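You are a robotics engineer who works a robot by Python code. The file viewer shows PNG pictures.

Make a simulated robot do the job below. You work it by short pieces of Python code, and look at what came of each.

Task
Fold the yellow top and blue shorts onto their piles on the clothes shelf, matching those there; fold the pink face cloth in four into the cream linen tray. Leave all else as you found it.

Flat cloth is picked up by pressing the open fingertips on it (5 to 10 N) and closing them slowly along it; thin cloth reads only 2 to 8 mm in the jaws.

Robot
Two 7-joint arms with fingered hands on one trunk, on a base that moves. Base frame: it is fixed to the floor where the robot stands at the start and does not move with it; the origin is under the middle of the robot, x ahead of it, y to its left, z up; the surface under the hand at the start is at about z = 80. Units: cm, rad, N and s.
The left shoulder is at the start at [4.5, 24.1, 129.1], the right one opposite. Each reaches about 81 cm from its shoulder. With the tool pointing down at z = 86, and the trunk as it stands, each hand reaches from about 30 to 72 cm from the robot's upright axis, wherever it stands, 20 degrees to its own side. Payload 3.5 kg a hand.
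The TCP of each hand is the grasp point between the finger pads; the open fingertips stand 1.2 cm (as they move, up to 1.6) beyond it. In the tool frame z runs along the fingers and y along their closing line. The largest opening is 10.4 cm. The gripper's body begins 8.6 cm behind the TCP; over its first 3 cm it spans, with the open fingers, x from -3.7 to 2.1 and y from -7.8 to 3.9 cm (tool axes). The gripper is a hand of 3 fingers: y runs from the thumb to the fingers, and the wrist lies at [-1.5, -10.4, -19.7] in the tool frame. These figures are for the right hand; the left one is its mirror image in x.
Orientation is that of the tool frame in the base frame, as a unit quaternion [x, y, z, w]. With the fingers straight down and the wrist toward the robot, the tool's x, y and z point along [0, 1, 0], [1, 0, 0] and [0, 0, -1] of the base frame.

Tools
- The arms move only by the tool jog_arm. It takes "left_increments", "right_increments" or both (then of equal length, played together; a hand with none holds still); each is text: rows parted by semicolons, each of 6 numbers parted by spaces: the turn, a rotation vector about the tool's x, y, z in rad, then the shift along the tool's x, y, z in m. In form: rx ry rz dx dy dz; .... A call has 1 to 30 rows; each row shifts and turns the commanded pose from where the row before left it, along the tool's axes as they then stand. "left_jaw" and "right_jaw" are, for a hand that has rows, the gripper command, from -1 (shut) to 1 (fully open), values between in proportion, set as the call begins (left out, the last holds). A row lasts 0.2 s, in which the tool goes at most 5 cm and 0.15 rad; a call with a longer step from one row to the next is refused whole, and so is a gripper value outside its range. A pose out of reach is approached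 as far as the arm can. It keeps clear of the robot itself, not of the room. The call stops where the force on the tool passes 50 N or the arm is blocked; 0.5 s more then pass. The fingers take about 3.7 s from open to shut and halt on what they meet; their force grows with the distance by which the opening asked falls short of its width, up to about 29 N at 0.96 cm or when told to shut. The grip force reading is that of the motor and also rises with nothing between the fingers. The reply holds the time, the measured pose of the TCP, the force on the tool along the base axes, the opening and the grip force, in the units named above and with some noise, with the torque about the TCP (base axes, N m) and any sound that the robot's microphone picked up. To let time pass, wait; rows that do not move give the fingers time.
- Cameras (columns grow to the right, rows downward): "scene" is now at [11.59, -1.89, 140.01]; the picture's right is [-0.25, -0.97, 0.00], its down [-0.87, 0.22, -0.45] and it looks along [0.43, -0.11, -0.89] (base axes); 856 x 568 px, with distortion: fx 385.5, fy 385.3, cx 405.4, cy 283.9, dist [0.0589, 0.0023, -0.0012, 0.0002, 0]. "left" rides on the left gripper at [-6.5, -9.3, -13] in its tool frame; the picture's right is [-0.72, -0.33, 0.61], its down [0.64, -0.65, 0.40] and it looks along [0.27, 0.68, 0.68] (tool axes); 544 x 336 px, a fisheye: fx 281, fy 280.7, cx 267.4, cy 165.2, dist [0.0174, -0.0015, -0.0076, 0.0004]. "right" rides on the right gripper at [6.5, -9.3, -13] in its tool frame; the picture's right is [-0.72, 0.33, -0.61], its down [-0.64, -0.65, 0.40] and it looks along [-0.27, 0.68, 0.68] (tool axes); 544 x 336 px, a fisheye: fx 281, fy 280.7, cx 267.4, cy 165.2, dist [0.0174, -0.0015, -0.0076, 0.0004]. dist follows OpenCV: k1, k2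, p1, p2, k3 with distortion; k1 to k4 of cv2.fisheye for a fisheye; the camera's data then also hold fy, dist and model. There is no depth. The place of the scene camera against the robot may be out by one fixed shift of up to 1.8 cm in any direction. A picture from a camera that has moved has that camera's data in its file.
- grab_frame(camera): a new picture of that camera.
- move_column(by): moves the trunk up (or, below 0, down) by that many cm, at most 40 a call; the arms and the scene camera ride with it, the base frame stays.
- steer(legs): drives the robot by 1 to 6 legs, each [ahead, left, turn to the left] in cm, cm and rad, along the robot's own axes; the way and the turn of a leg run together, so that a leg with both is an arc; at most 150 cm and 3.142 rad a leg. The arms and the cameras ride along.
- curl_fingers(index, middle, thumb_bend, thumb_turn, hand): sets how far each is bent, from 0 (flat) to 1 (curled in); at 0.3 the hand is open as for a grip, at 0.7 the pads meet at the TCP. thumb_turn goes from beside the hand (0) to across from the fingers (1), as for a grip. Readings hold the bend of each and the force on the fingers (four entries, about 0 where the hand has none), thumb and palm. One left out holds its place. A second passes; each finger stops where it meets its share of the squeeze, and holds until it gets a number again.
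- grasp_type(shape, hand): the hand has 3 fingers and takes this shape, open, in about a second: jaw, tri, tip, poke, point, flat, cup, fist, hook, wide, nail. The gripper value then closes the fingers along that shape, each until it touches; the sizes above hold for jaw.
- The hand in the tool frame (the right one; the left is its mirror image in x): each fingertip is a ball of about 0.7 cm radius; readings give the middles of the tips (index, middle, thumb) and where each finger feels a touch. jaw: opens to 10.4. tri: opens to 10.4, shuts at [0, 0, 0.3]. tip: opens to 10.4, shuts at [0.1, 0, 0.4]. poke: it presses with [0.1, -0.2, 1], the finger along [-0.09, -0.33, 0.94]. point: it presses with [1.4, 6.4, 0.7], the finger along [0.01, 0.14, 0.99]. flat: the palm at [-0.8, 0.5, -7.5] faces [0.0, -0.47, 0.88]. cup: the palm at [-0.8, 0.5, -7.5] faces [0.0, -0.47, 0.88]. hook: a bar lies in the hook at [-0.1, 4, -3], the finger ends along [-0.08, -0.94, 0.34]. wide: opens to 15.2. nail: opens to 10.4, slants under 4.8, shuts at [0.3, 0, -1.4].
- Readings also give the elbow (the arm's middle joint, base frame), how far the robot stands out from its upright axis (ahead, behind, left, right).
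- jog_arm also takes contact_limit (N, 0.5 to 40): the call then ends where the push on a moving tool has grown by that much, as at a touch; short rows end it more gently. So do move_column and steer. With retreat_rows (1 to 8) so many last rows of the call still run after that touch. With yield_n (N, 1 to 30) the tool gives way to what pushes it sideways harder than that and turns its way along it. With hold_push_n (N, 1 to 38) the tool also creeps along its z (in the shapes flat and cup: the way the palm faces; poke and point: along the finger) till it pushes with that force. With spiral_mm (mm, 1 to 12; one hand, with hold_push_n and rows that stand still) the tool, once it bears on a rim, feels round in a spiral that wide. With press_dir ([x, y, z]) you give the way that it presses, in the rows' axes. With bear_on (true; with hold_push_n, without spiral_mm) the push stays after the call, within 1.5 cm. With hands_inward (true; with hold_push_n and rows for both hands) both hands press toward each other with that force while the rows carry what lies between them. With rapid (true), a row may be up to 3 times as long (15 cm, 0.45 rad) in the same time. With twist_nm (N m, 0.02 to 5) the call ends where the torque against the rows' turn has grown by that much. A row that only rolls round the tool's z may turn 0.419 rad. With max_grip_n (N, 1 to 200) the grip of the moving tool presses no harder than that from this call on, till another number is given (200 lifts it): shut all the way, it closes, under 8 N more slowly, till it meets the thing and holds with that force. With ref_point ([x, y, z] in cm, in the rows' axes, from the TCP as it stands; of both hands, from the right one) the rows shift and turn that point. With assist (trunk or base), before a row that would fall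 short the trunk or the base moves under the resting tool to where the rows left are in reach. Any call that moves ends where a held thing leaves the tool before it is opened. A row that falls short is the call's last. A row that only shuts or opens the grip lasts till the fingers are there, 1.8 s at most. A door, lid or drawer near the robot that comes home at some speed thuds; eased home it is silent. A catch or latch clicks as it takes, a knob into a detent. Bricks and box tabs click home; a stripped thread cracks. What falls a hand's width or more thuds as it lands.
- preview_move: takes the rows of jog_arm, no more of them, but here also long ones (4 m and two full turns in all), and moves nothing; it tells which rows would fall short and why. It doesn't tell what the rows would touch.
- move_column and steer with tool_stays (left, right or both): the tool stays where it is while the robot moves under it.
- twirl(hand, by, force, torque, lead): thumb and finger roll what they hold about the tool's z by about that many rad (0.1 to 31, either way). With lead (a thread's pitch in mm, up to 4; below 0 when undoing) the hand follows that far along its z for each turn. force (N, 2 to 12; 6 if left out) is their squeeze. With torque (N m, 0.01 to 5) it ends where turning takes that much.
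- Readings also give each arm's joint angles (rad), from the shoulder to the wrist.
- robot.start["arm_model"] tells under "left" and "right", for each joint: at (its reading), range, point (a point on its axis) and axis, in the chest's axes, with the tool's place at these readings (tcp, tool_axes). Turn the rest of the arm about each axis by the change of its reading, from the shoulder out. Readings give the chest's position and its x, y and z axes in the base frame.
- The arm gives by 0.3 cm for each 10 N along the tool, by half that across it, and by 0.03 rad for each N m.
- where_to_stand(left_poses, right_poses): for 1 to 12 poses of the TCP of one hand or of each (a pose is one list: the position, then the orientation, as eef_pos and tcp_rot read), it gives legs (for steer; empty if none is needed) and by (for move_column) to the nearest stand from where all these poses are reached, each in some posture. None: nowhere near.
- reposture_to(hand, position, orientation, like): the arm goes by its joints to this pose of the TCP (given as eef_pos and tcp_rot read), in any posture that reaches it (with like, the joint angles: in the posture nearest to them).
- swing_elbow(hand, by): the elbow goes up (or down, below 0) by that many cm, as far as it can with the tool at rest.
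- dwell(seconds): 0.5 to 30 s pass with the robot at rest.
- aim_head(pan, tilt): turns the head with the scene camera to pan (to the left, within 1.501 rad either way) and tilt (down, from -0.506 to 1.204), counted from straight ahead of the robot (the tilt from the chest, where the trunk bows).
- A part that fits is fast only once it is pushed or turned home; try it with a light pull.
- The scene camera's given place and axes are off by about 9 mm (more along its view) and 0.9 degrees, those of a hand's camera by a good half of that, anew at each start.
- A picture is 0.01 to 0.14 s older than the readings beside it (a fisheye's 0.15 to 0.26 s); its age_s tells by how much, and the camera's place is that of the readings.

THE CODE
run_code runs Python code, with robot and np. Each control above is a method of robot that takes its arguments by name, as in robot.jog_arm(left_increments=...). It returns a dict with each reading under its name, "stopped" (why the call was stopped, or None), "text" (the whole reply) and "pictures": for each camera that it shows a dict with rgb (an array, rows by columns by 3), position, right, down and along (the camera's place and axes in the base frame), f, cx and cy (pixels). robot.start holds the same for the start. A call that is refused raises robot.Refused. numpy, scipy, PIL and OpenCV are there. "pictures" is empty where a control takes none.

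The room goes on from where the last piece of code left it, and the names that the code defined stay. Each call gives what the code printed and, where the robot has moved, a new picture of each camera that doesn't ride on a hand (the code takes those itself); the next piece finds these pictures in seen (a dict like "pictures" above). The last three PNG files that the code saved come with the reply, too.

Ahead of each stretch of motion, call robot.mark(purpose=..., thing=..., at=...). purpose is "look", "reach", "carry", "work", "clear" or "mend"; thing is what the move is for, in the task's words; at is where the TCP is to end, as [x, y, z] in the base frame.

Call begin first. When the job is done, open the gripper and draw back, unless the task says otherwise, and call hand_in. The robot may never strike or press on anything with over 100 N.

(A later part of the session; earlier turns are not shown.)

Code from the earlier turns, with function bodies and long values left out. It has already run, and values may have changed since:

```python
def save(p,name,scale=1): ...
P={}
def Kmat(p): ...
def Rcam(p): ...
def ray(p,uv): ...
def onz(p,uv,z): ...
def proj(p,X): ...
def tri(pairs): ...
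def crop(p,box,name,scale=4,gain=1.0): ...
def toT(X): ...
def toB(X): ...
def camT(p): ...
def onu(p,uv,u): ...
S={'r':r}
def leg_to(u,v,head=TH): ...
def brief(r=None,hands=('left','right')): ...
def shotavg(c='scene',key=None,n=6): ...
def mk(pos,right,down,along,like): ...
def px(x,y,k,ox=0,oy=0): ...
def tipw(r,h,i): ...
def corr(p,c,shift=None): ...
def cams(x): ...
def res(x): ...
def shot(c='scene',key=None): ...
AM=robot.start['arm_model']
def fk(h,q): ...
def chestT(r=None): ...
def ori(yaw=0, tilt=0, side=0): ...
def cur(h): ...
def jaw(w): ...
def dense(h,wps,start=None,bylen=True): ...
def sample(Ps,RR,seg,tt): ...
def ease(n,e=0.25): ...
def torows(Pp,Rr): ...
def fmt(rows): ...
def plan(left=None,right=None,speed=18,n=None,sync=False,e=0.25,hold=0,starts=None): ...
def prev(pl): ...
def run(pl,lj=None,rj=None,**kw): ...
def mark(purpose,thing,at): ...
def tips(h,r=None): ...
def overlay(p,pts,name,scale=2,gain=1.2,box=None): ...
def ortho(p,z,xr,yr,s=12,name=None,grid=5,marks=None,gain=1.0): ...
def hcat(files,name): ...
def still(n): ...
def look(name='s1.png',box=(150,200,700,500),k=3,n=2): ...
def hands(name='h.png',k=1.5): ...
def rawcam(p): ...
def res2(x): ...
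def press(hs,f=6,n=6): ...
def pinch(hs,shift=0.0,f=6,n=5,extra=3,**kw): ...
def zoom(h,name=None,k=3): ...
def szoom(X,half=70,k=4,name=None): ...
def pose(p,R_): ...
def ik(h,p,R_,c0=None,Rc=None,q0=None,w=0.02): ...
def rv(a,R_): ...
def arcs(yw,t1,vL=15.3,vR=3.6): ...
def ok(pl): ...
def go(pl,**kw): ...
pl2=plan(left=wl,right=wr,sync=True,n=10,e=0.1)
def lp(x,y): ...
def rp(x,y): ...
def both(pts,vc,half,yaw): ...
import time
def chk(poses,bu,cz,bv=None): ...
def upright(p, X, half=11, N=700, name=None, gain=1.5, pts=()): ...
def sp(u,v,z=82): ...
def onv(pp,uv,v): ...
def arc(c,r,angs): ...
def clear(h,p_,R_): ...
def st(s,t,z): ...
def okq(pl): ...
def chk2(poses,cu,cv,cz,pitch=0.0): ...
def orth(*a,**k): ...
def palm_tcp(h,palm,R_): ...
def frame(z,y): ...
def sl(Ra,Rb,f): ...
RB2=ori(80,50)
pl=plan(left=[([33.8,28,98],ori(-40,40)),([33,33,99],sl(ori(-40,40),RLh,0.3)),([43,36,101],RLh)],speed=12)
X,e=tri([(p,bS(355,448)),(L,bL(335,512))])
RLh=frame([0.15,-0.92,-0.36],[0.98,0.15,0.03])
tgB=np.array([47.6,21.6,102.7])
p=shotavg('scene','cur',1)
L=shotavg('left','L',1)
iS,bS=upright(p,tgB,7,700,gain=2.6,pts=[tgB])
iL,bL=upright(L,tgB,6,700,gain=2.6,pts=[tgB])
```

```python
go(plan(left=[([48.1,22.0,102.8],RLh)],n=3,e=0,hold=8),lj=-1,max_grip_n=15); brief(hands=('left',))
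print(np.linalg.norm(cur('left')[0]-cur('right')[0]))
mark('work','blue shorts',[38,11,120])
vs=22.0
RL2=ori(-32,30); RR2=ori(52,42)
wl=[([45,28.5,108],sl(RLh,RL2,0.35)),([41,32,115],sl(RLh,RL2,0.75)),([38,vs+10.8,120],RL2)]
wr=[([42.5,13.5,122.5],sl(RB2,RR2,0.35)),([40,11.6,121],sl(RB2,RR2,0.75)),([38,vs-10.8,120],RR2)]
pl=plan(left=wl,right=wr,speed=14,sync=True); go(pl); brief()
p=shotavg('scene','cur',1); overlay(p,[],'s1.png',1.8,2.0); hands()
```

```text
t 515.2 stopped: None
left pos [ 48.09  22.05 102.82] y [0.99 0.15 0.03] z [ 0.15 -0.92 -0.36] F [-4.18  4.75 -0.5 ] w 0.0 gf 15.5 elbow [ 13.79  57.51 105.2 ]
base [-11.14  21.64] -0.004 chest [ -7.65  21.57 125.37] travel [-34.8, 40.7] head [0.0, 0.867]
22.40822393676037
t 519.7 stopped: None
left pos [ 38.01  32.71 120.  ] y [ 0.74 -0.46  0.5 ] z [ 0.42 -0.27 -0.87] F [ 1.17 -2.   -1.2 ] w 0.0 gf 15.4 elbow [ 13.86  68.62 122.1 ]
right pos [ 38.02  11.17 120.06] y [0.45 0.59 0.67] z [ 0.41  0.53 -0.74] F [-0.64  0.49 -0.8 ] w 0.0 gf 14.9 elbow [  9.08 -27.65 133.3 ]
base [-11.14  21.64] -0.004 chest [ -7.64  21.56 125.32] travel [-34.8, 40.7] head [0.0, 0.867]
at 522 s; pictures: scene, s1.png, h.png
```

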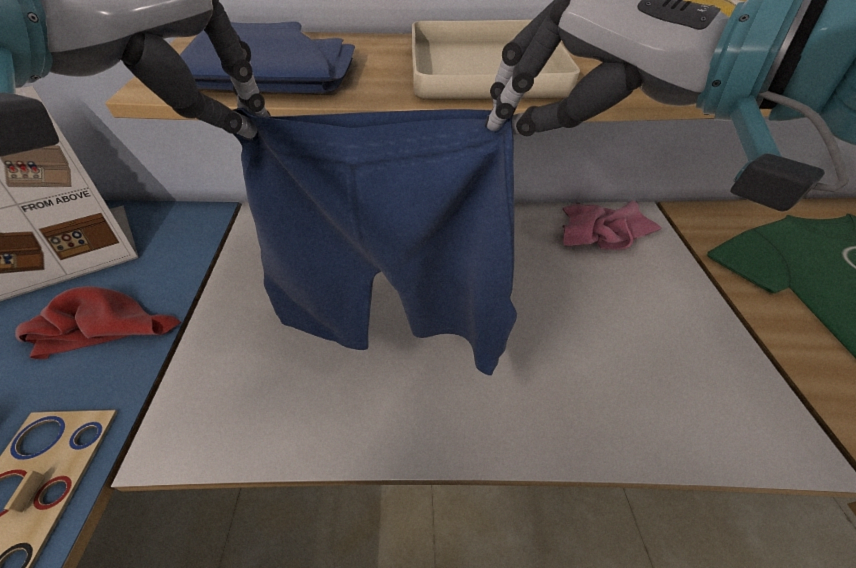

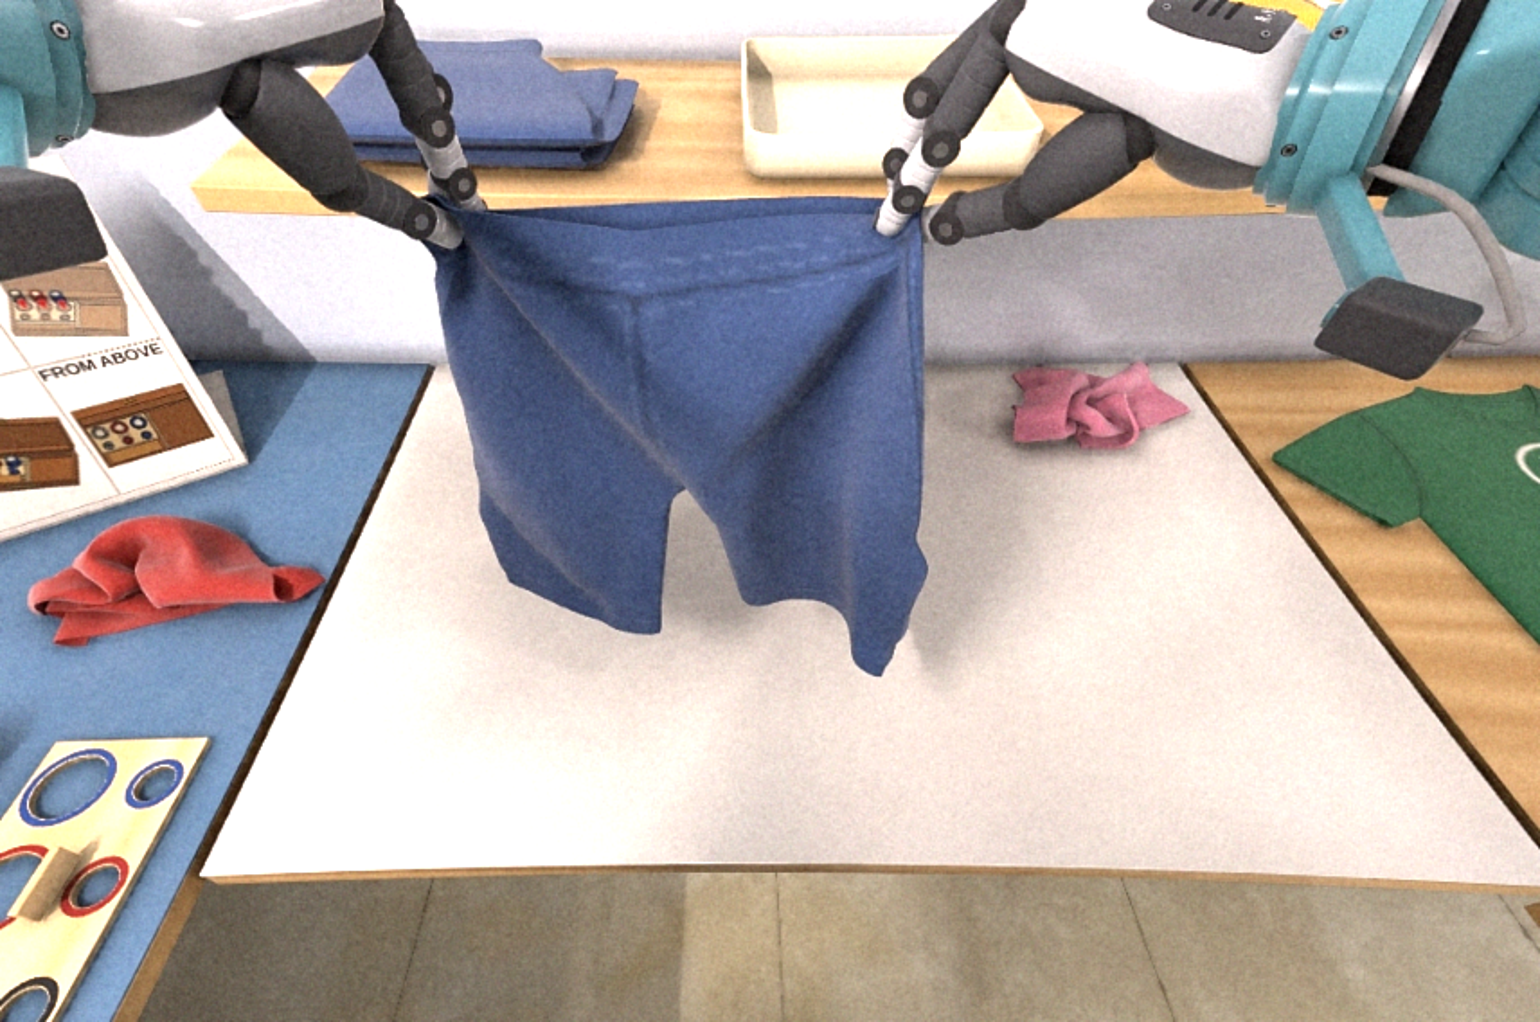

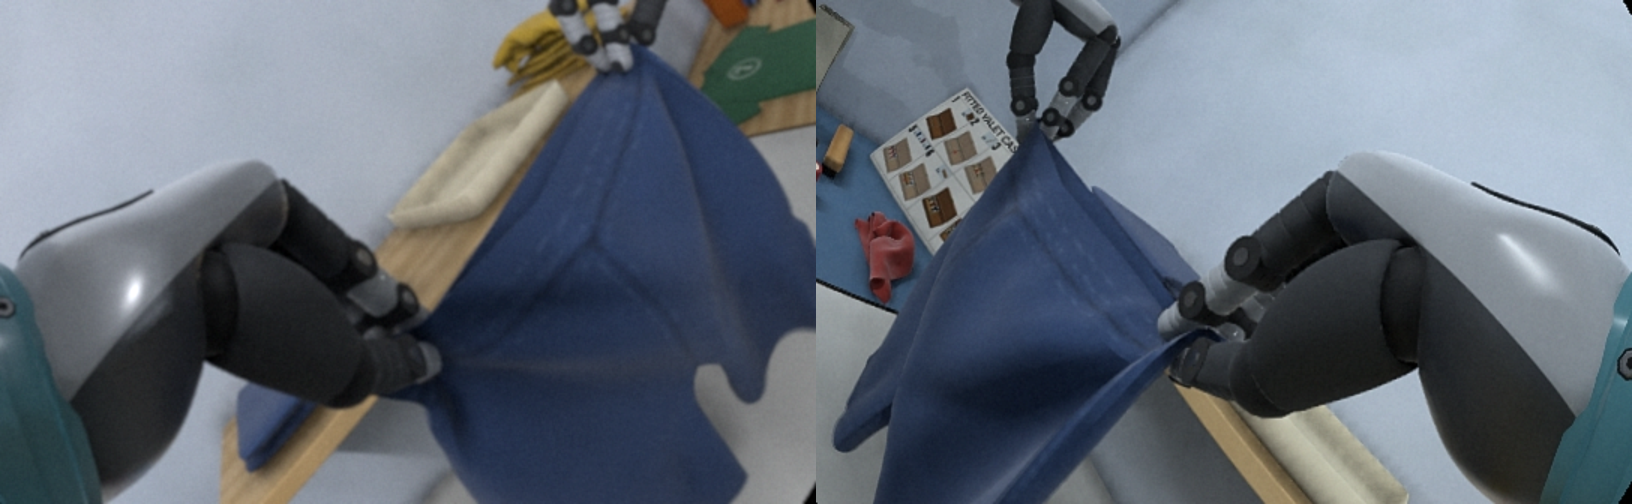

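```python
p=P['cur']; L=P['L']; R=P['R']
print('hem inner L',tri([(p,px(660,632,1.8)),(L,px(745,475,1.5))]),'hem R low',tri([(p,px(878,674,1.8)),(L,px(745,400,1.5))]), 'crotch',tri([(p,px(683,490,1.8)),(L,px(708,367,1.5))]))
vs=21.6; hw=10.9
def lay(u0,yl,yr,t):
    W=[(u0+6,119.5,(yl+32)/2,(yr+52)/2,(t+35)/2),(u0,117.5,yl,yr,t),(u0+3,110.5,yl,yr,t),(36,98,50,58,38),(47,88.5,35,52,35),(54.5,83.5,28,48,33)]
    return [([u,vs+hw,z],ori(-a,tt)) for u,z,a,b,tt in W],[([u,vs-hw,z],ori(b,tt+5)) for u,z,a,b,tt in W]
for u0,yl,yr,t in ((22,75,75,40),(24,70,70,40),(26,65,65,40),(24,80,80,30),(22,85,85,45)):
    wl,wr=lay(u0,yl,yr,t); print(u0,yl,t,okq(plan(left=wl,right=wr,speed=22,sync=True)))
```

```text
hem inner L (array([33.84, 24.77, 88.86]), [0.26, 0.26]) hem R low (array([56.3 , -3.66, 39.93]), [0.29, 0.29]) crotch (array([ 35.06,  22.57, 103.32]), [0.09, 0.09])
22 75 40 left hand would fall short: row 6 (row 6: joint 4 at its end (1 is at the shoulder); short by 2.2 cm and 0.087
24 70 40 True
26 65 40 True
24 80 30 True
22 85 45 True
at 522 s; pictures: scene
```

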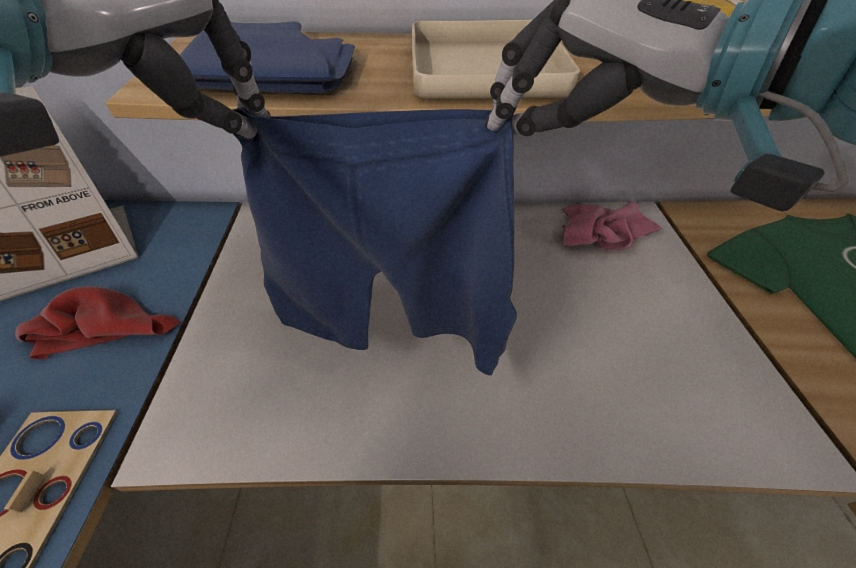

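```python
mark('work','blue shorts',[55,vs-hw,83.3])
W=[(31,118,52,60,35),(25.2,113,67,67,38),(27.5,106,64,65,38),(36,96,48,58,36),(47,87.8,32,52,32),(55,83.4,24,48,28)]
wl=[([u,vs+hw,z],ori(-a,tt)) for u,z,a,b,tt in W]; wr=[([u,vs-hw,z],ori(b,tt+8)) for u,z,a,b,tt in W]
pl=plan(left=wl,right=wr,speed=24,sync=True); print(len(pl['left'])); go(pl); brief()
p=shotavg('scene','cur',3); ortho(p,81,(14,64),(-6,50),s=18,name='o1.png',gain=2.0); hands()
```

```text
18
t 526.5 stopped: None
left pos [55.14 32.52 83.46] y [ 0.81 -0.36  0.47] z [ 0.43 -0.19 -0.88] F [ 1.03 -3.47 -0.6 ] w 0.0 gf 15.1 elbow [ 13.94  52.03 103.  ]
right pos [54.66 10.78 83.4 ] y [0.54 0.6  0.59] z [ 0.39  0.44 -0.81] F [-0.31  2.8  -0.6 ] w 0.0 gf 14.9 elbow [ 19.06  -6.82 108.4 ]
base [-11.14  21.64] -0.004 chest [ -7.67  21.59 125.4 ] travel [-34.8, 40.7] head [0.0, 0.867]
at 527 s; pictures: scene, o1.png, h.png
```

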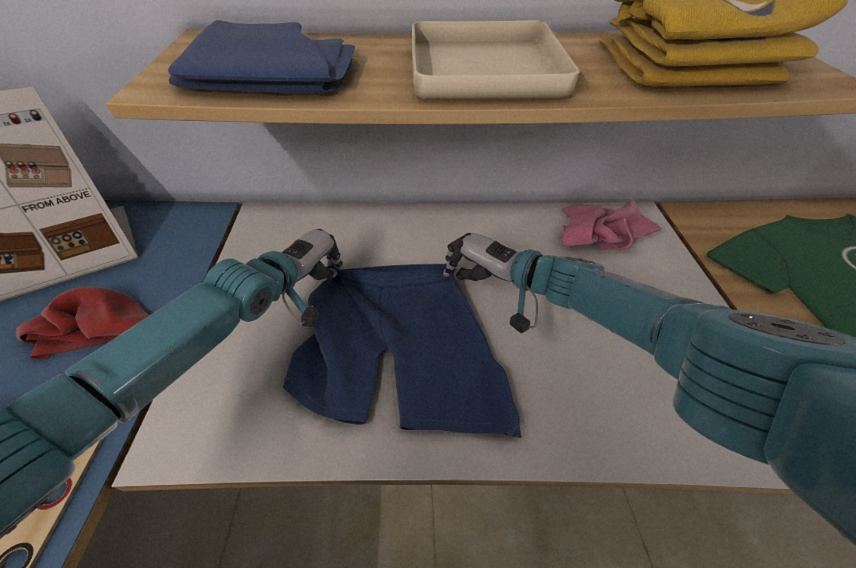

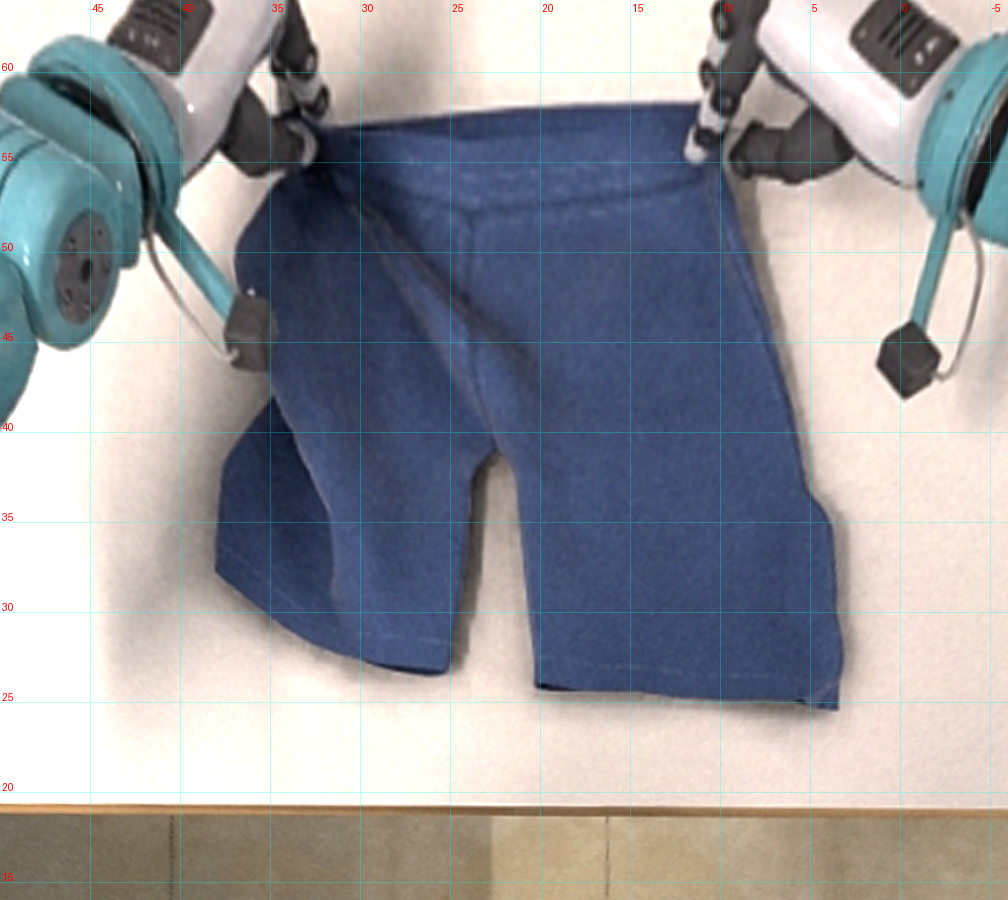

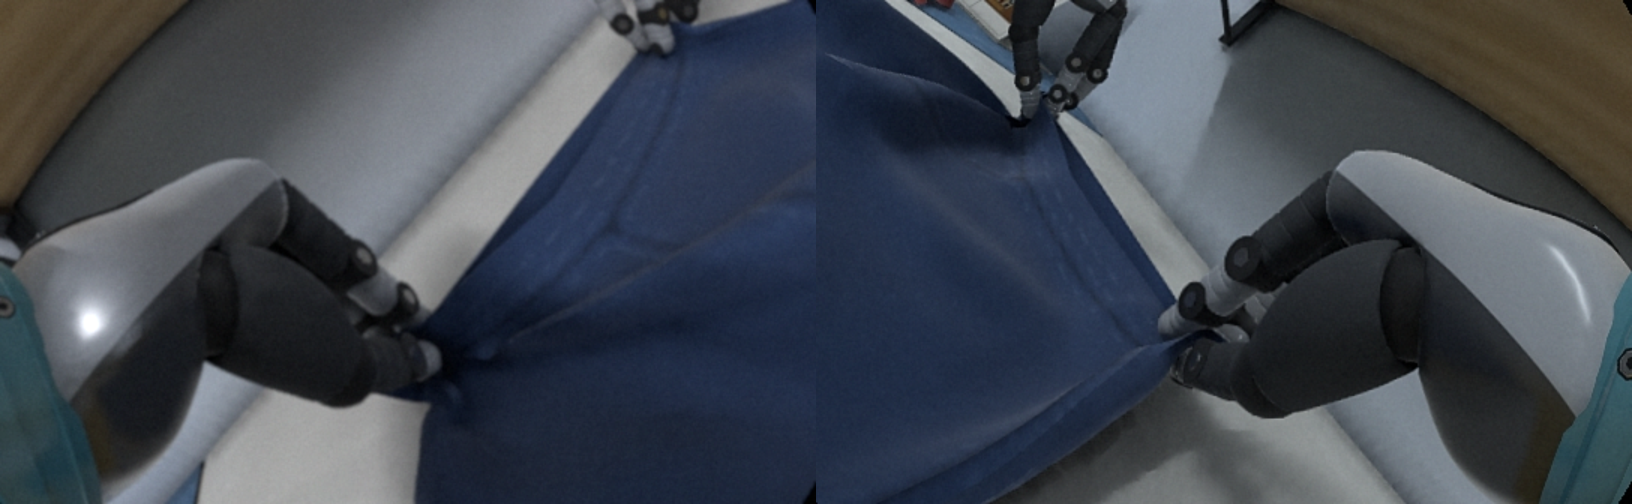

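```python
mark('clear','blue shorts',[50,6,88])
RLr=cur('left')[1]; RRr=cur('right')[1]
go(plan(left=[([55.1,32.3,82.6],ori(-24,28))],right=[([54.7,11.1,82.5],ori(48,36))],n=3,e=0))
wl=[([55.4,32.5,83.0],ori(-24,28)),([56,33.5,85.5],ori(-30,25)),([53.5,37,87.5],ori(-60,15,12))]
wr=[([54.5,10.6,82.8],ori(48,36)),([53.2,7.6,83.8],ori(50,36)),([48,8,89],ori(55,32))]
go(plan(left=wl,right=wr,speed=8,sync=True),lj=jaw(3),rj=jaw(3)); brief()
p=shotavg('scene','cur',4); ortho(p,80.8,(14,64),(-6,50),s=18,name='o1.png',gain=2.2); hands()
```

```text
t 531.8 stopped: None
left pos [53.42 36.99 87.41] y [ 0.49 -0.83  0.26] z [ 0.31 -0.11 -0.94] F [ 3.17 -1.59 -0.9 ] w 3.08 gf 0.1 elbow [ 18.22  58.08 111.1 ]
right pos [48.07  7.96 88.84] y [0.49 0.69 0.53] z [ 0.31  0.43 -0.85] F [-0.13 -0.71 -0.1 ] w 3.0 gf 0.0 elbow [ 16.26 -19.72 113.6 ]
base [-11.14  21.64] -0.004 chest [ -7.67  21.59 125.36] travel [-34.8, 40.7] head [0.0, 0.867]
at 532 s; pictures: scene, o1.png, h.png
```

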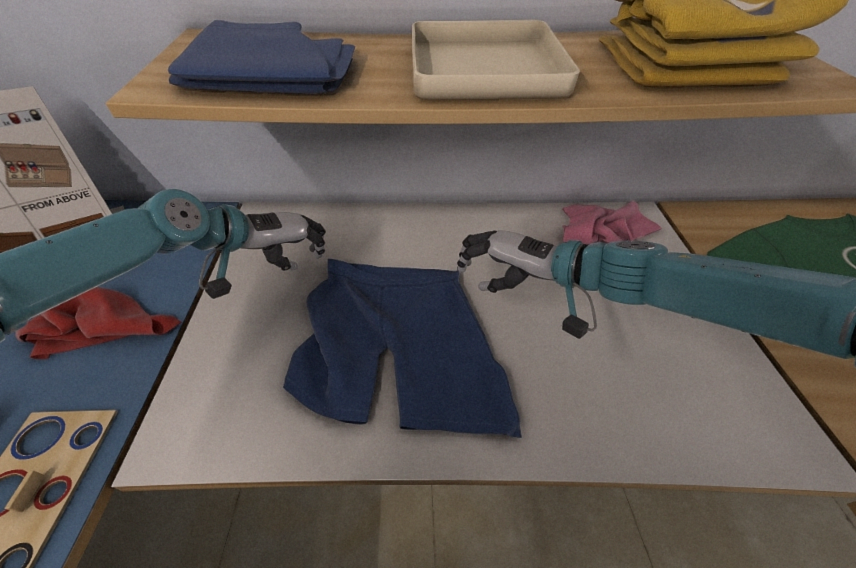

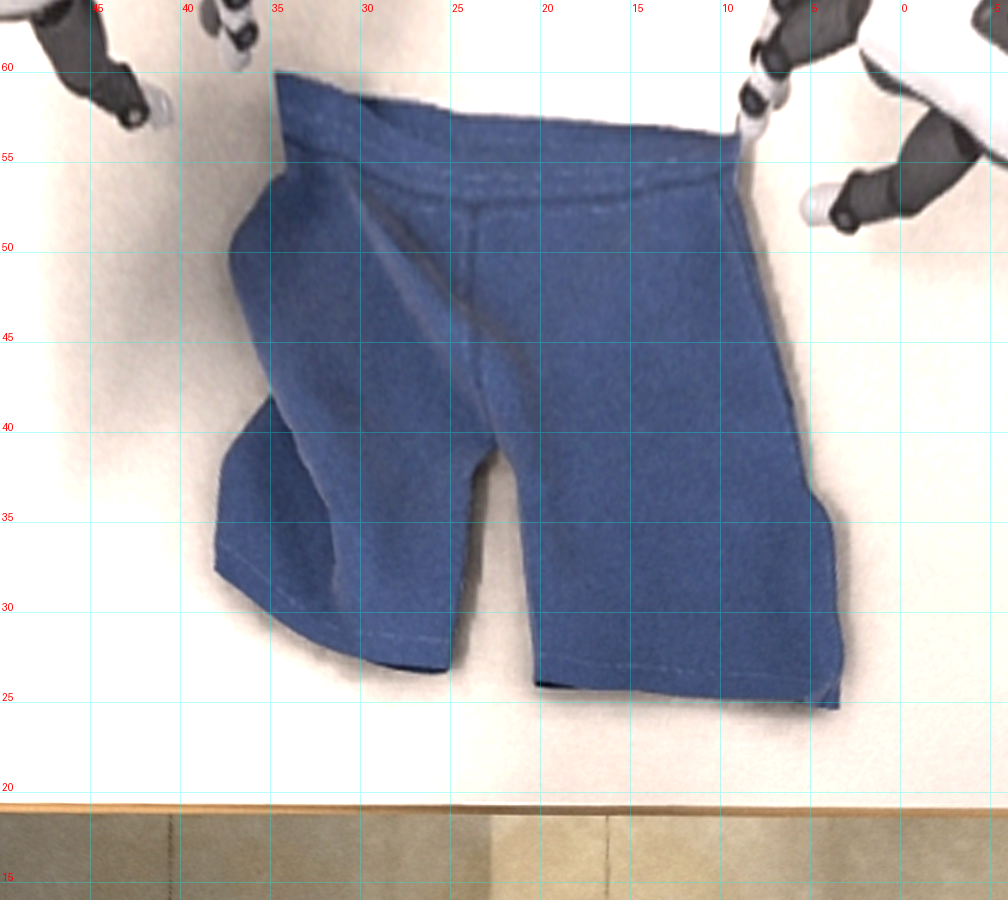

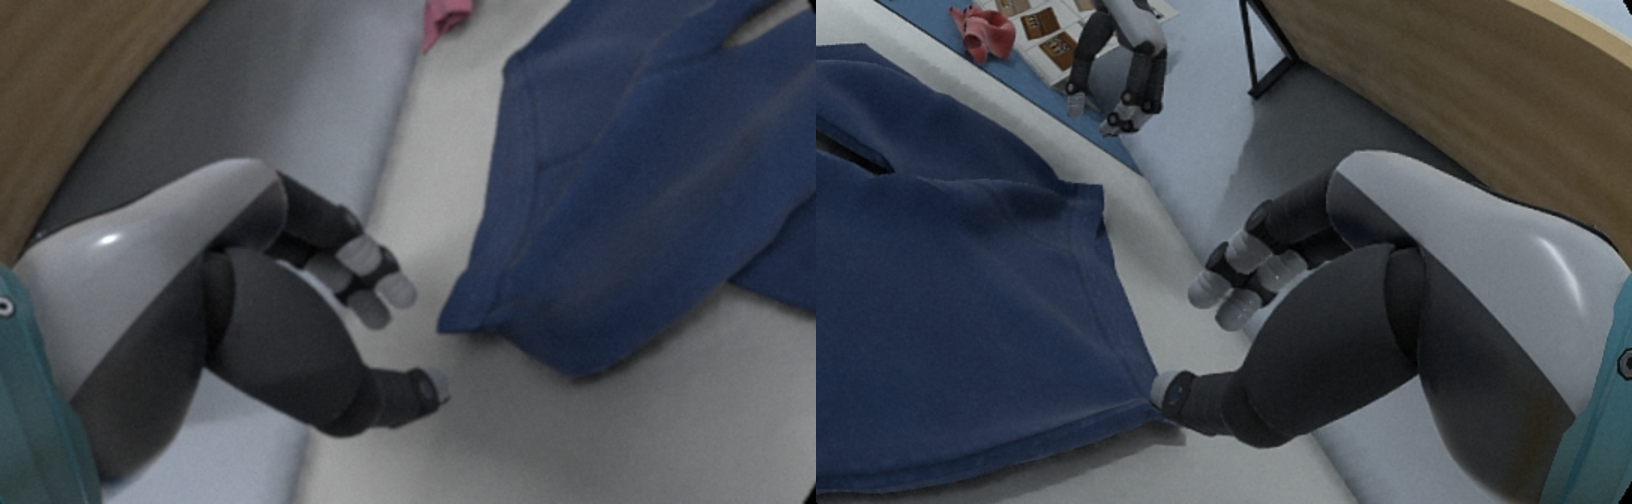

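```python
print('waist corner',tri([(p,sp(60,34.7,80.8)),(P['L'],px(438,330,1.5)),(P['R'],px(1102-816,185,1.5))]))
print('band end',tri([(p,sp(56,34.4,80.8)),(P['L'],px(497,330,1.5))]))
mark('reach','blue shorts',[33.6,36.6,81.4])
S['r']=robot.steer(legs=[leg_to(-5.5,14.3)])
RLw=ori(-86,5,17); RRh=ori(108,3,0)
wl=[([57.5,32,86.5],ori(-75,10,15)),([57.0,33.0,84.3],RLw)]
wr=[([42,20,91],ori(80,20)),([34.5,34,87],ori(104,6)),([33.7,36.5,84],RRh)]
pl=plan(left=wl,right=wr,speed=18); print(okq(pl))
pl2=plan(left=wl+[([57,33,81.4],RLw),([56.5,30,90],RLw),([55.5,22,94],ori(-86,0,20)),([55,11,83],ori(-86,-12,24))],right=wr+[([33.7,36.5,81.4],RRh),([29,38,91],ori(100,3)),([26.5,22,99],ori(85,8)),([26,5.5,83],ori(65,15))],speed=25,sync=True); print(okq(pl2))
```

```text
waist corner (array([57.9 , 34.13, 82.75]), [0.11, 0.1, 0.02])
band end (array([55.04, 34.18, 81.27]), [0.38, 0.38])
True
Traceback (most recent call last):
  File "code162", line 9, in <module>
    pl2=plan(left=wl+[([57,33,81.4],RLw),([56.5,30,90],RLw),([55.5,22,94],ori(-86,0,20)),([55,11,83],ori(-86,-12,24))],right=wr+[([33.7,36.5,81.4],RRh),([29,38,91],ori(100,3)),([26.5,22,99],ori(85,8)),([26,5.5,83],ori(65,15))],speed=25,sync=True); print(okq(pl2))
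  File "code10", line 35, in plan
    sg=np.maximum(*[d[2] for d in D.values()]); D={h:(d[0],d[1],sg) for h,d in D.items()}
ValueError: operands could not be broadcast together with shapes (6,) (7,)
at 533 s; pictures: scene
```

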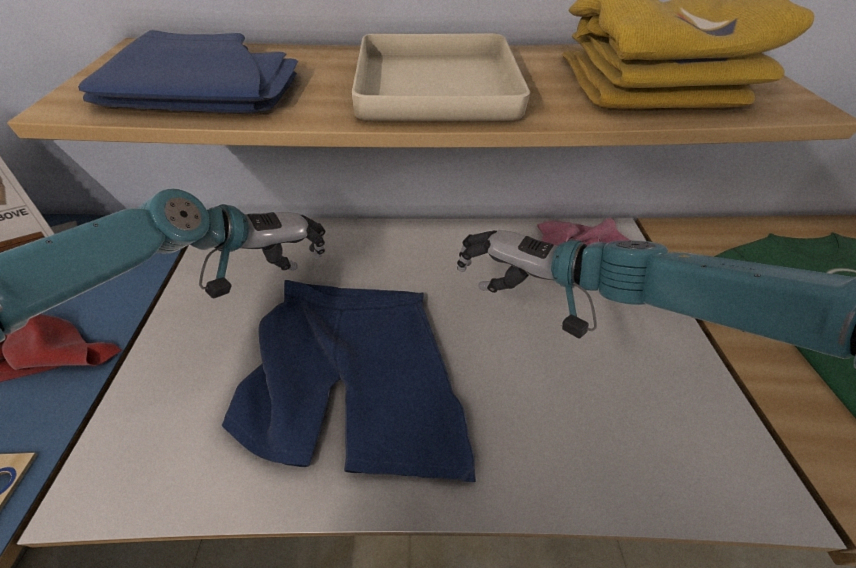

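```python
RLw=ori(-80,8,15); RRh=ori(108,3,0)
wl=[([58,31.5,87],ori(-66,13,13)),([57,33.2,86],ori(-75,10,15)),([56.3,33.1,84.8],RLw)]
wr=[([42,20,91],ori(80,20)),([34.5,34,87],ori(104,6)),([33.7,36.5,84],RRh)]
pl2=plan(left=wl+[([56.3,32.7,81.4],RLw),([56,30,90],RLw),([55.5,22,93],ori(-84,0,20)),([55,11,83],ori(-86,-12,24))],right=wr+[([33.7,36.5,81.4],RRh),([29,38,91],ori(100,3)),([26.5,22,99],ori(85,8)),([26,5.5,83],ori(65,15))],speed=25,sync=True); print(okq(pl2))
go(plan(left=wl,right=wr,speed=18,sync=True),lj=jaw(3.0),rj=jaw(3.0)); brief(); print(tips('left'),tips('right'))
p=shotavg('scene','cur',2); L=shotavg('left','L',3); R=shotavg('right','R',3)
iL,bL=upright(L,[56.3,33.5,82],6,700,gain=2.6,pts=[[57.9,34.13,82.75]]); iR,bR=upright(R,[33.5,36.5,80.6],7,700,gain=2.6,pts=[[32.3,38,80.8]]); hcat([iL,iR],'h.png')
```

```text
True
t 537.3 stopped: None
left pos [56.29 33.16 84.81] y [ 0.17 -0.98  0.14] z [ 0.28 -0.09 -0.96] F [ 4.8 -2.1 -1.4] w 3.08 gf 0.1 elbow [ 24.01  49.78 110.8 ]
right pos [33.59 36.57 84.08] y [-0.31  0.95  0.05] z [-0.02  0.04 -1.  ] F [ 0.24  0.21 -3.6 ] w 3.0 gf 0.0 elbow [ 24.01   4.83 113.9 ]
base [-5.22 14.25] 0.004 chest [ -2.05  14.24 125.32] travel [-34.8, 40.6] head [0.0, 0.867]
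[[56.21 30.84 84.52]
 [57.78 31.23 85.13]
 [55.91 35.36 84.18]] [[32.38 38.47 83.84]
 [33.98 39.01 83.85]
 [34.26 34.38 83.68]]
at 537 s; pictures: scene, h.png
```

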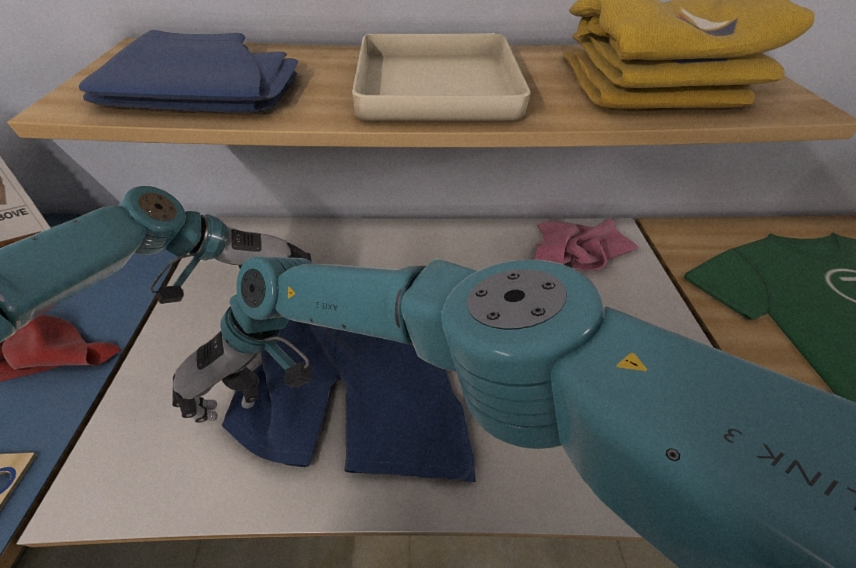

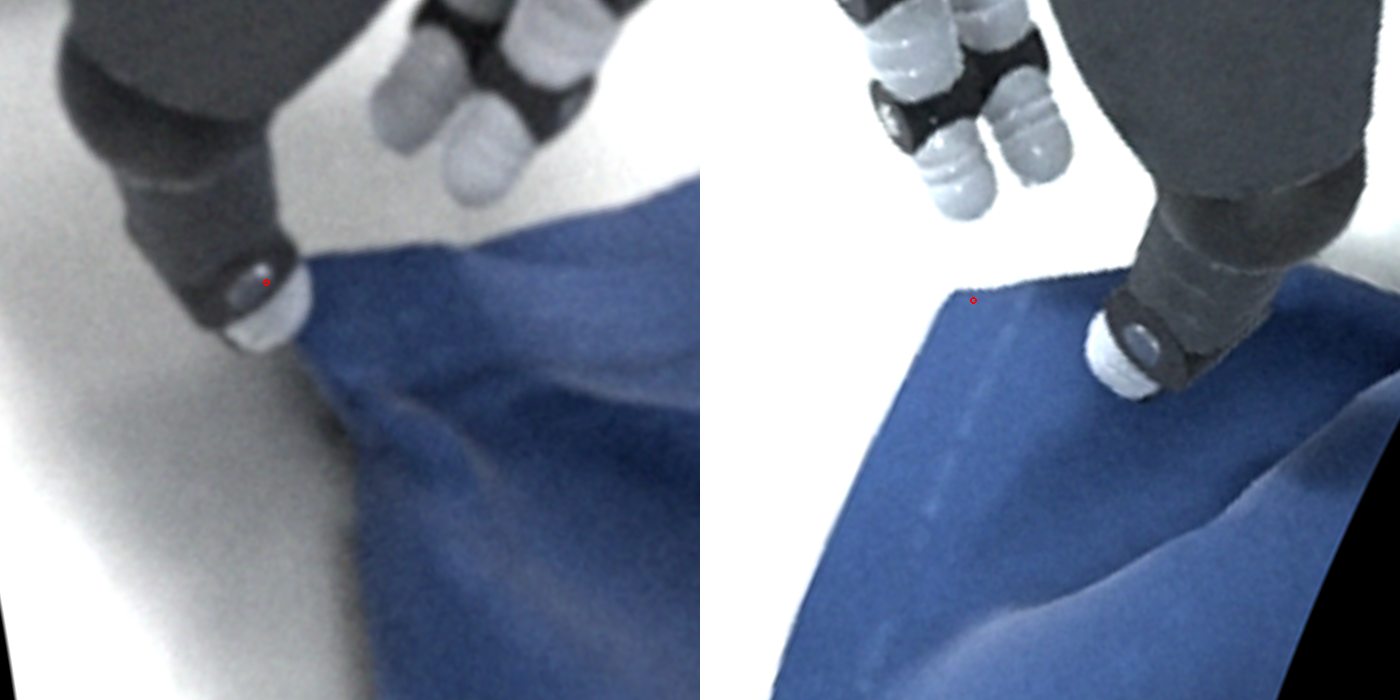

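```python
import inspect
brief()
```

```text
t 537.3 stopped: None
left pos [56.29 33.16 84.81] y [ 0.17 -0.98  0.14] z [ 0.28 -0.09 -0.96] F [ 4.8 -2.1 -1.4] w 3.08 gf 0.1 elbow [ 24.01  49.78 110.8 ]
right pos [33.59 36.57 84.08] y [-0.31  0.95  0.05] z [-0.02  0.04 -1.  ] F [ 0.24  0.21 -3.6 ] w 3.0 gf 0.0 elbow [ 24.01   4.83 113.9 ]
base [-5.22 14.25] 0.004 chest [ -2.05  14.24 125.32] travel [-34.8, 40.6] head [0.0, 0.867]
at 537 s; pictures: none, as the robot has not moved
```

```python
p=shotavg('scene','cur')
ortho(p,80.5,(15,80),(-10,58),s=12,name='o.png',gain=2.0)
hands('h.png')
```

```text
at 537 s; pictures: o.png, h.png
```

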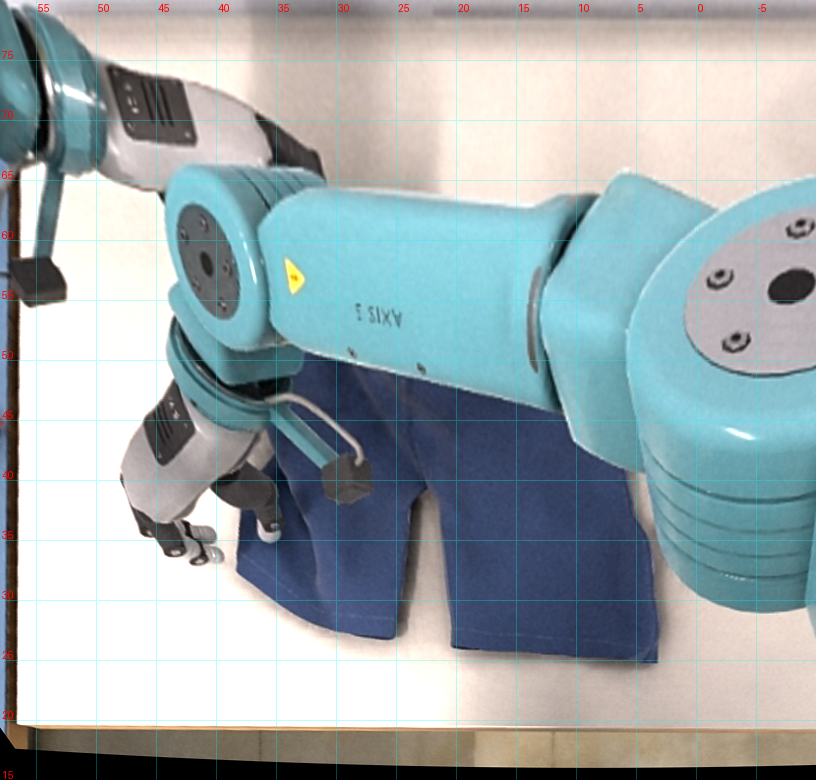

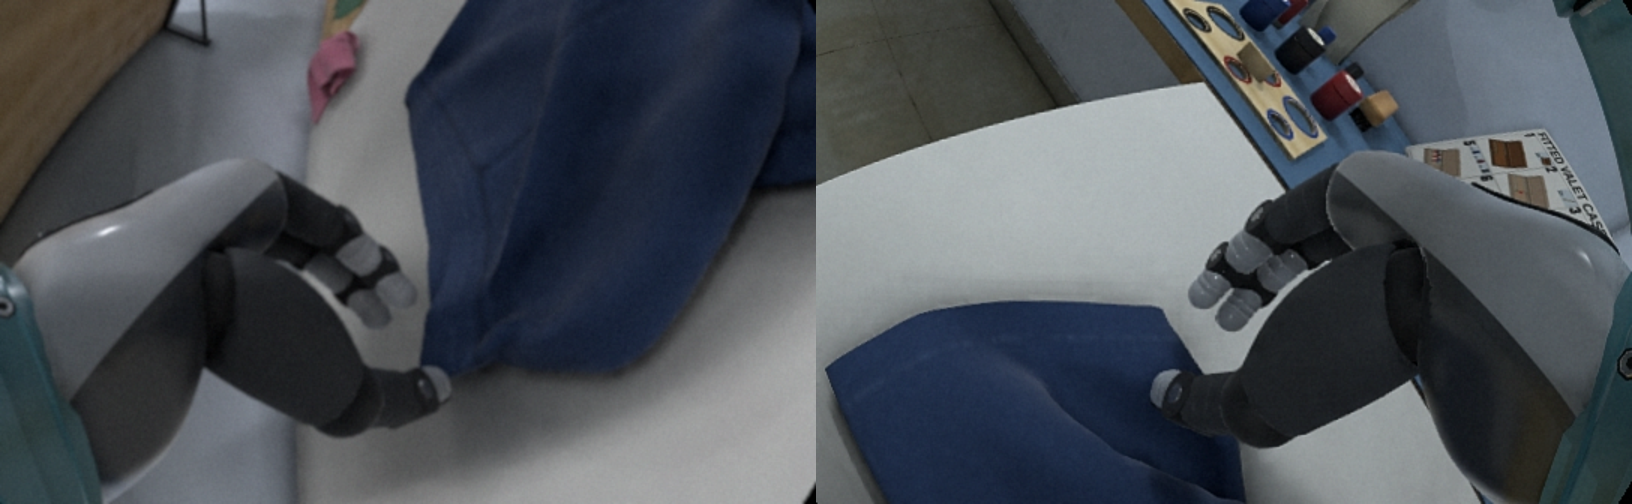

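```python
tl=tips('left'); tr=tips('right'); print(tl.round(2),tr.round(2))
a=tl.copy(); a[:,2]=80.6; b=tr.copy(); b[:,2]=80.6
i1,_=upright(P['L'],[56.3,33,81],8,700,gain=2.0,pts=list(a))
i2,_=upright(P['R'],[33.5,36.5,81],8,700,gain=2.0,pts=list(b))
hcat([i1,i2],'h.png')
```

```text
[[56.21 30.84 84.52]
 [57.78 31.23 85.13]
 [55.91 35.36 84.18]] [[32.38 38.47 83.84]
 [33.98 39.01 83.85]
 [34.26 34.38 83.68]]
at 537 s; pictures: h.png
```

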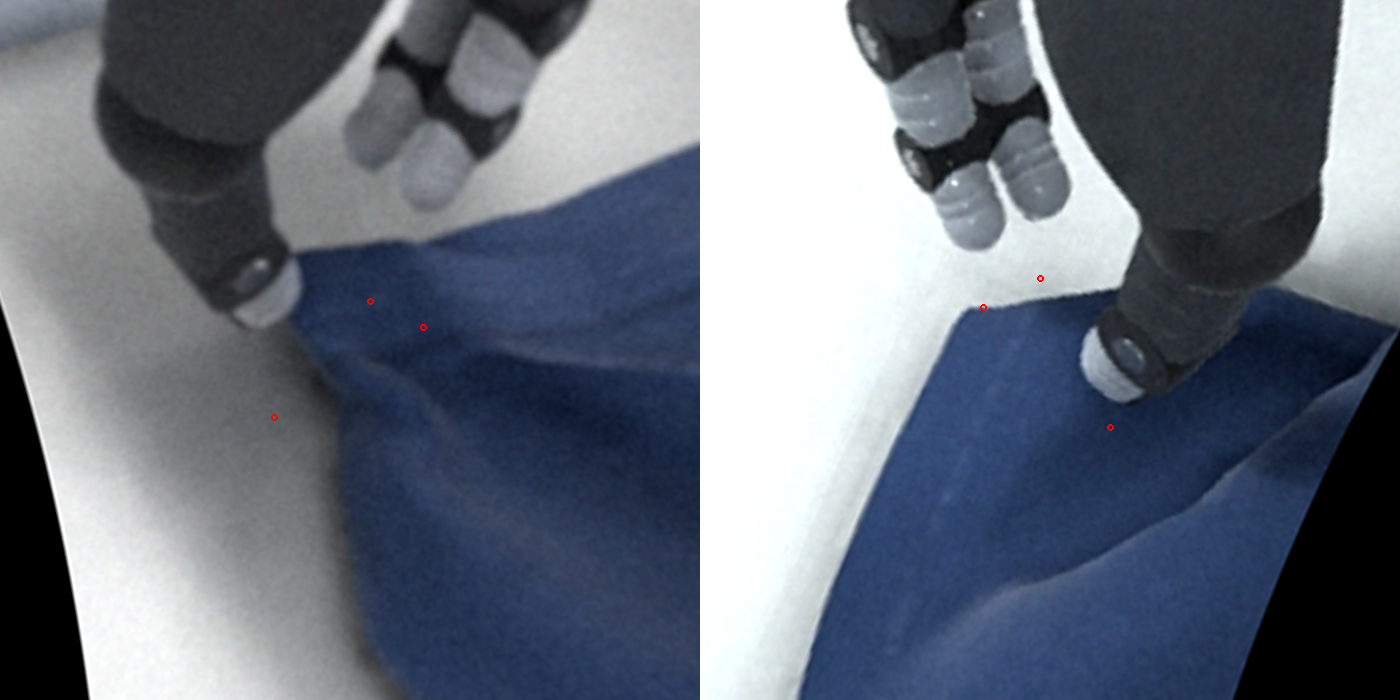

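```python
mark('reach','blue shorts',[56.3,33.2,81.5])
pl=plan(left=[[56.3,33.2,81.9]],right=[[33.6,36.7,81.6]],n=5)
go(pl); brief()
press(['left','right'],6,7); brief()
print(tips('left').round(2),tips('right').round(2))
pinch(['left','right'],shift={'left':0.0,'right':-0.3},f=6,n=5,extra=4,max_grip_n=15); brief()
hands('h.png')
```

```text
right hand would fall short: row 3, 5 (row 3: joint 2 at its end (1 is at the shoulder); short by 0.7 cm and 0.0 rad; the last pose is in reach with the trunk moved by -10.0 cm; with assist the robot looks for a place from which the rows are in reach)
left fingertips at the last pose, as now bent (base frame): [[63.8, 6.6, 81.7], [65.4, 6.3, 82.2], [65.3, 10.8, 81.3]]
right fingertips at the last pose, as now bent (base frame): [[44.8, 23.0, 81.3], [46.5, 22.9, 81.4], [45.0, 18.5, 81.2]]
Traceback (most recent call last):
  File "code167", line 3, in <module>
    go(pl); brief()
    ~~^^^^
  File "code43", line 9, in go
    if not ok(pl): raise RuntimeError('short')
                   ^^^^^^^^^^^^^^^^^^^^^^^^^^^
RuntimeError: short
at 537 s; pictures: scene
```

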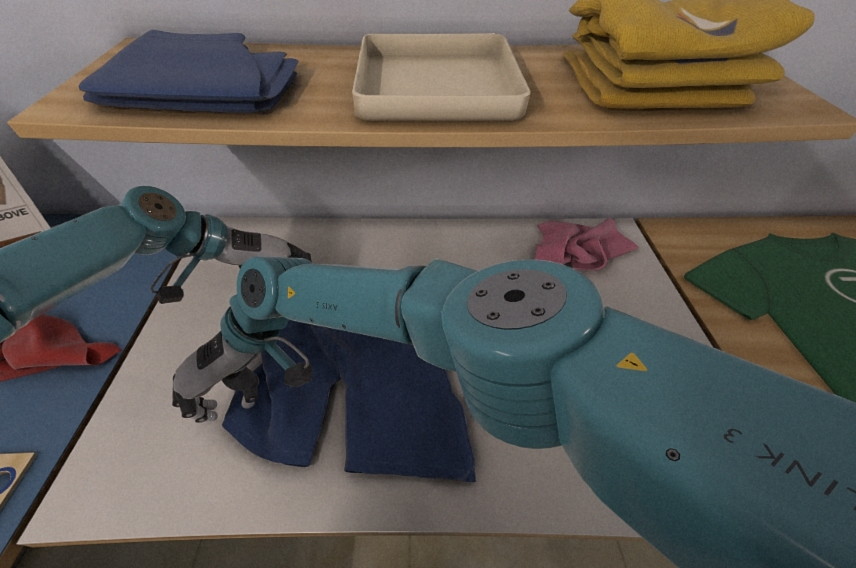

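```python
print(np.round(S['r']['right_joint angles'],2)); print(np.round(AM['right']['range'],2))
for yaw,t,s in [(108,3,0),(104,4,0),(100,4,0),(112,4,0),(108,6,0),(108,3,4),(108,3,-4),(100,4,-4),(100,4,4)]:
    pl=plan(left=[[56.3,33.2,81.9]],right=[([33.6,36.7,81.2],ori(yaw,t,s))],n=5)
    print(yaw,t,s,okq(pl))
```

```text
[ 1.26 -0.41 -1.88  0.59 -0.96  0.8   1.94]
[[-1.15  2.97]
 [-0.4   2.57]
 [-2.57  2.57]
 [ 0.03  2.51]
 [-2.86  2.86]
 [-2.01  2.01]
 [-3.    3.  ]]
108 3 0 right hand would fall short: row 3, 5 (row 3: joint 2 at its end (1 is at the shoulder); short by 0.8 cm and 0
104 4 0 True
100 4 0 True
112 4 0 right hand would fall short: row 2, 3, 4 (row 2: joint 2 at its end (1 is at the shoulder); short by 0.5 cm an
108 6 0 right hand would fall short: row 4 (row 4: joint 2 at its end (1 is at the shoulder); short by 0.8 cm and 0.01
108 3 4 right hand would fall short: row 2, 3, 4 (row 2: joint 2 at its end (1 is at the shoulder); short by 0.7 cm an
108 3 -4 True
100 4 -4 True
100 4 4 right hand would fall short: row 4 (row 4: joint 2 at its end (1 is at the shoulder); short by 0.8 cm and 0.03
at 537 s; pictures: scene
```

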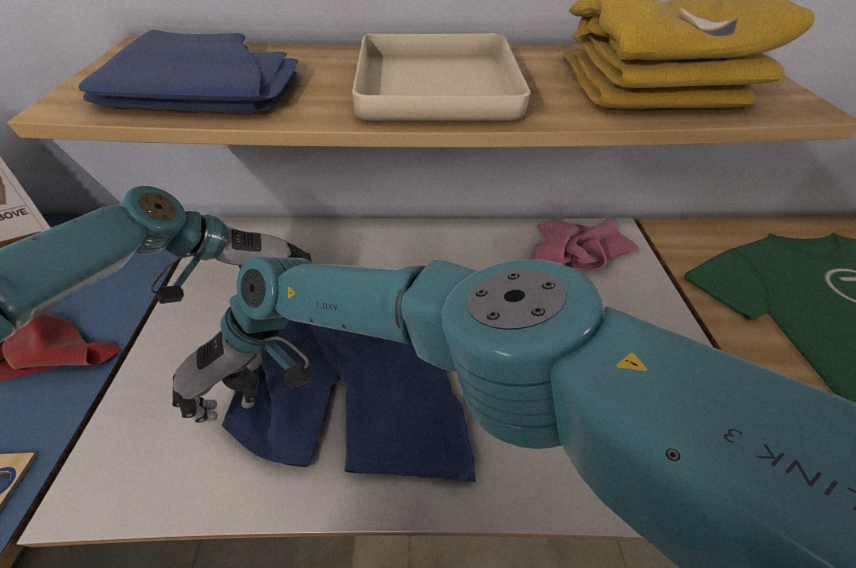

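```python
mark('reach','blue shorts',[56.3,33.2,81.5])
pl=plan(left=[[56.3,33.2,81.9]],right=[([33.6,36.75,81.6],ori(100,4,-1))],n=5)
go(pl); brief()
press(['left','right'],6,7); brief()
print(tips('left').round(2),tips('right').round(2))
pinch(['left','right'],shift={'left':0.0,'right':-0.3},f=6,n=5,extra=4,max_grip_n=15); brief()
hands('h.png')
```

```text
t 538.9 stopped: None
left pos [56.26 33.18 81.89] y [ 0.17 -0.98  0.14] z [ 0.28 -0.09 -0.96] F [ 4.66 -2.04 -1.3 ] w 3.08 gf 0.1 elbow [ 24.31  47.52 109.8 ]
right pos [33.57 36.82 81.71] y [-0.17  0.98  0.07] z [ 0.    0.08 -1.  ] F [-0.88  0.28 -2.8 ] w 3.0 gf 0.0 elbow [ 23.77   3.1  111.6 ]
base [-5.22 14.25] 0.004 chest [ -2.06  14.22 125.32] travel [-34.8, 40.6] head [0.0, 0.867]
t 540.7 stopped: None
left pos [56.63 33.1  81.49] y [ 0.17 -0.97  0.14] z [ 0.28 -0.09 -0.96] F [ 3.43 -1.7   6.2 ] w 3.2 gf 0.1 elbow [ 24.86  46.23 109.9 ]
right pos [33.55 36.91 81.56] y [-0.17  0.98  0.07] z [ 0.01  0.07 -1.  ] F [ 0.32 -1.28  3.8 ] w 2.96 gf 0.2 elbow [ 23.52   3.43 111.5 ]
base [-5.22 14.25] 0.003 chest [ -2.14  14.19 125.32] travel [-34.8, 40.6] head [0.0, 0.867]
[[56.56 30.77 81.2 ]
 [58.13 31.17 81.81]
 [56.25 35.21 81.03]] [[32.62 38.97 81.35]
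 [34.27 39.28 81.41]
 [33.88 34.76 81.15]]
t 543.5 stopped: None
left pos [56.63 32.97 81.43] y [ 0.17 -0.97  0.15] z [ 0.28 -0.09 -0.95] F [ 1.43 -2.11  7.7 ] w 0.0 gf 14.6 elbow [ 25.05  45.77 110.  ]
right pos [33.5  36.73 81.49] y [-0.17  0.98  0.07] z [ 0.    0.08 -1.  ] F [-2.53  0.34  4.7 ] w 0.0 gf 15.0 elbow [ 23.6    3.25 111.4 ]
base [-5.22 14.25] 0.004 chest [ -2.21  14.18 125.32] travel [-34.8, 40.6] head [0.0, 0.867]
at 544 s; pictures: scene, h.png
```

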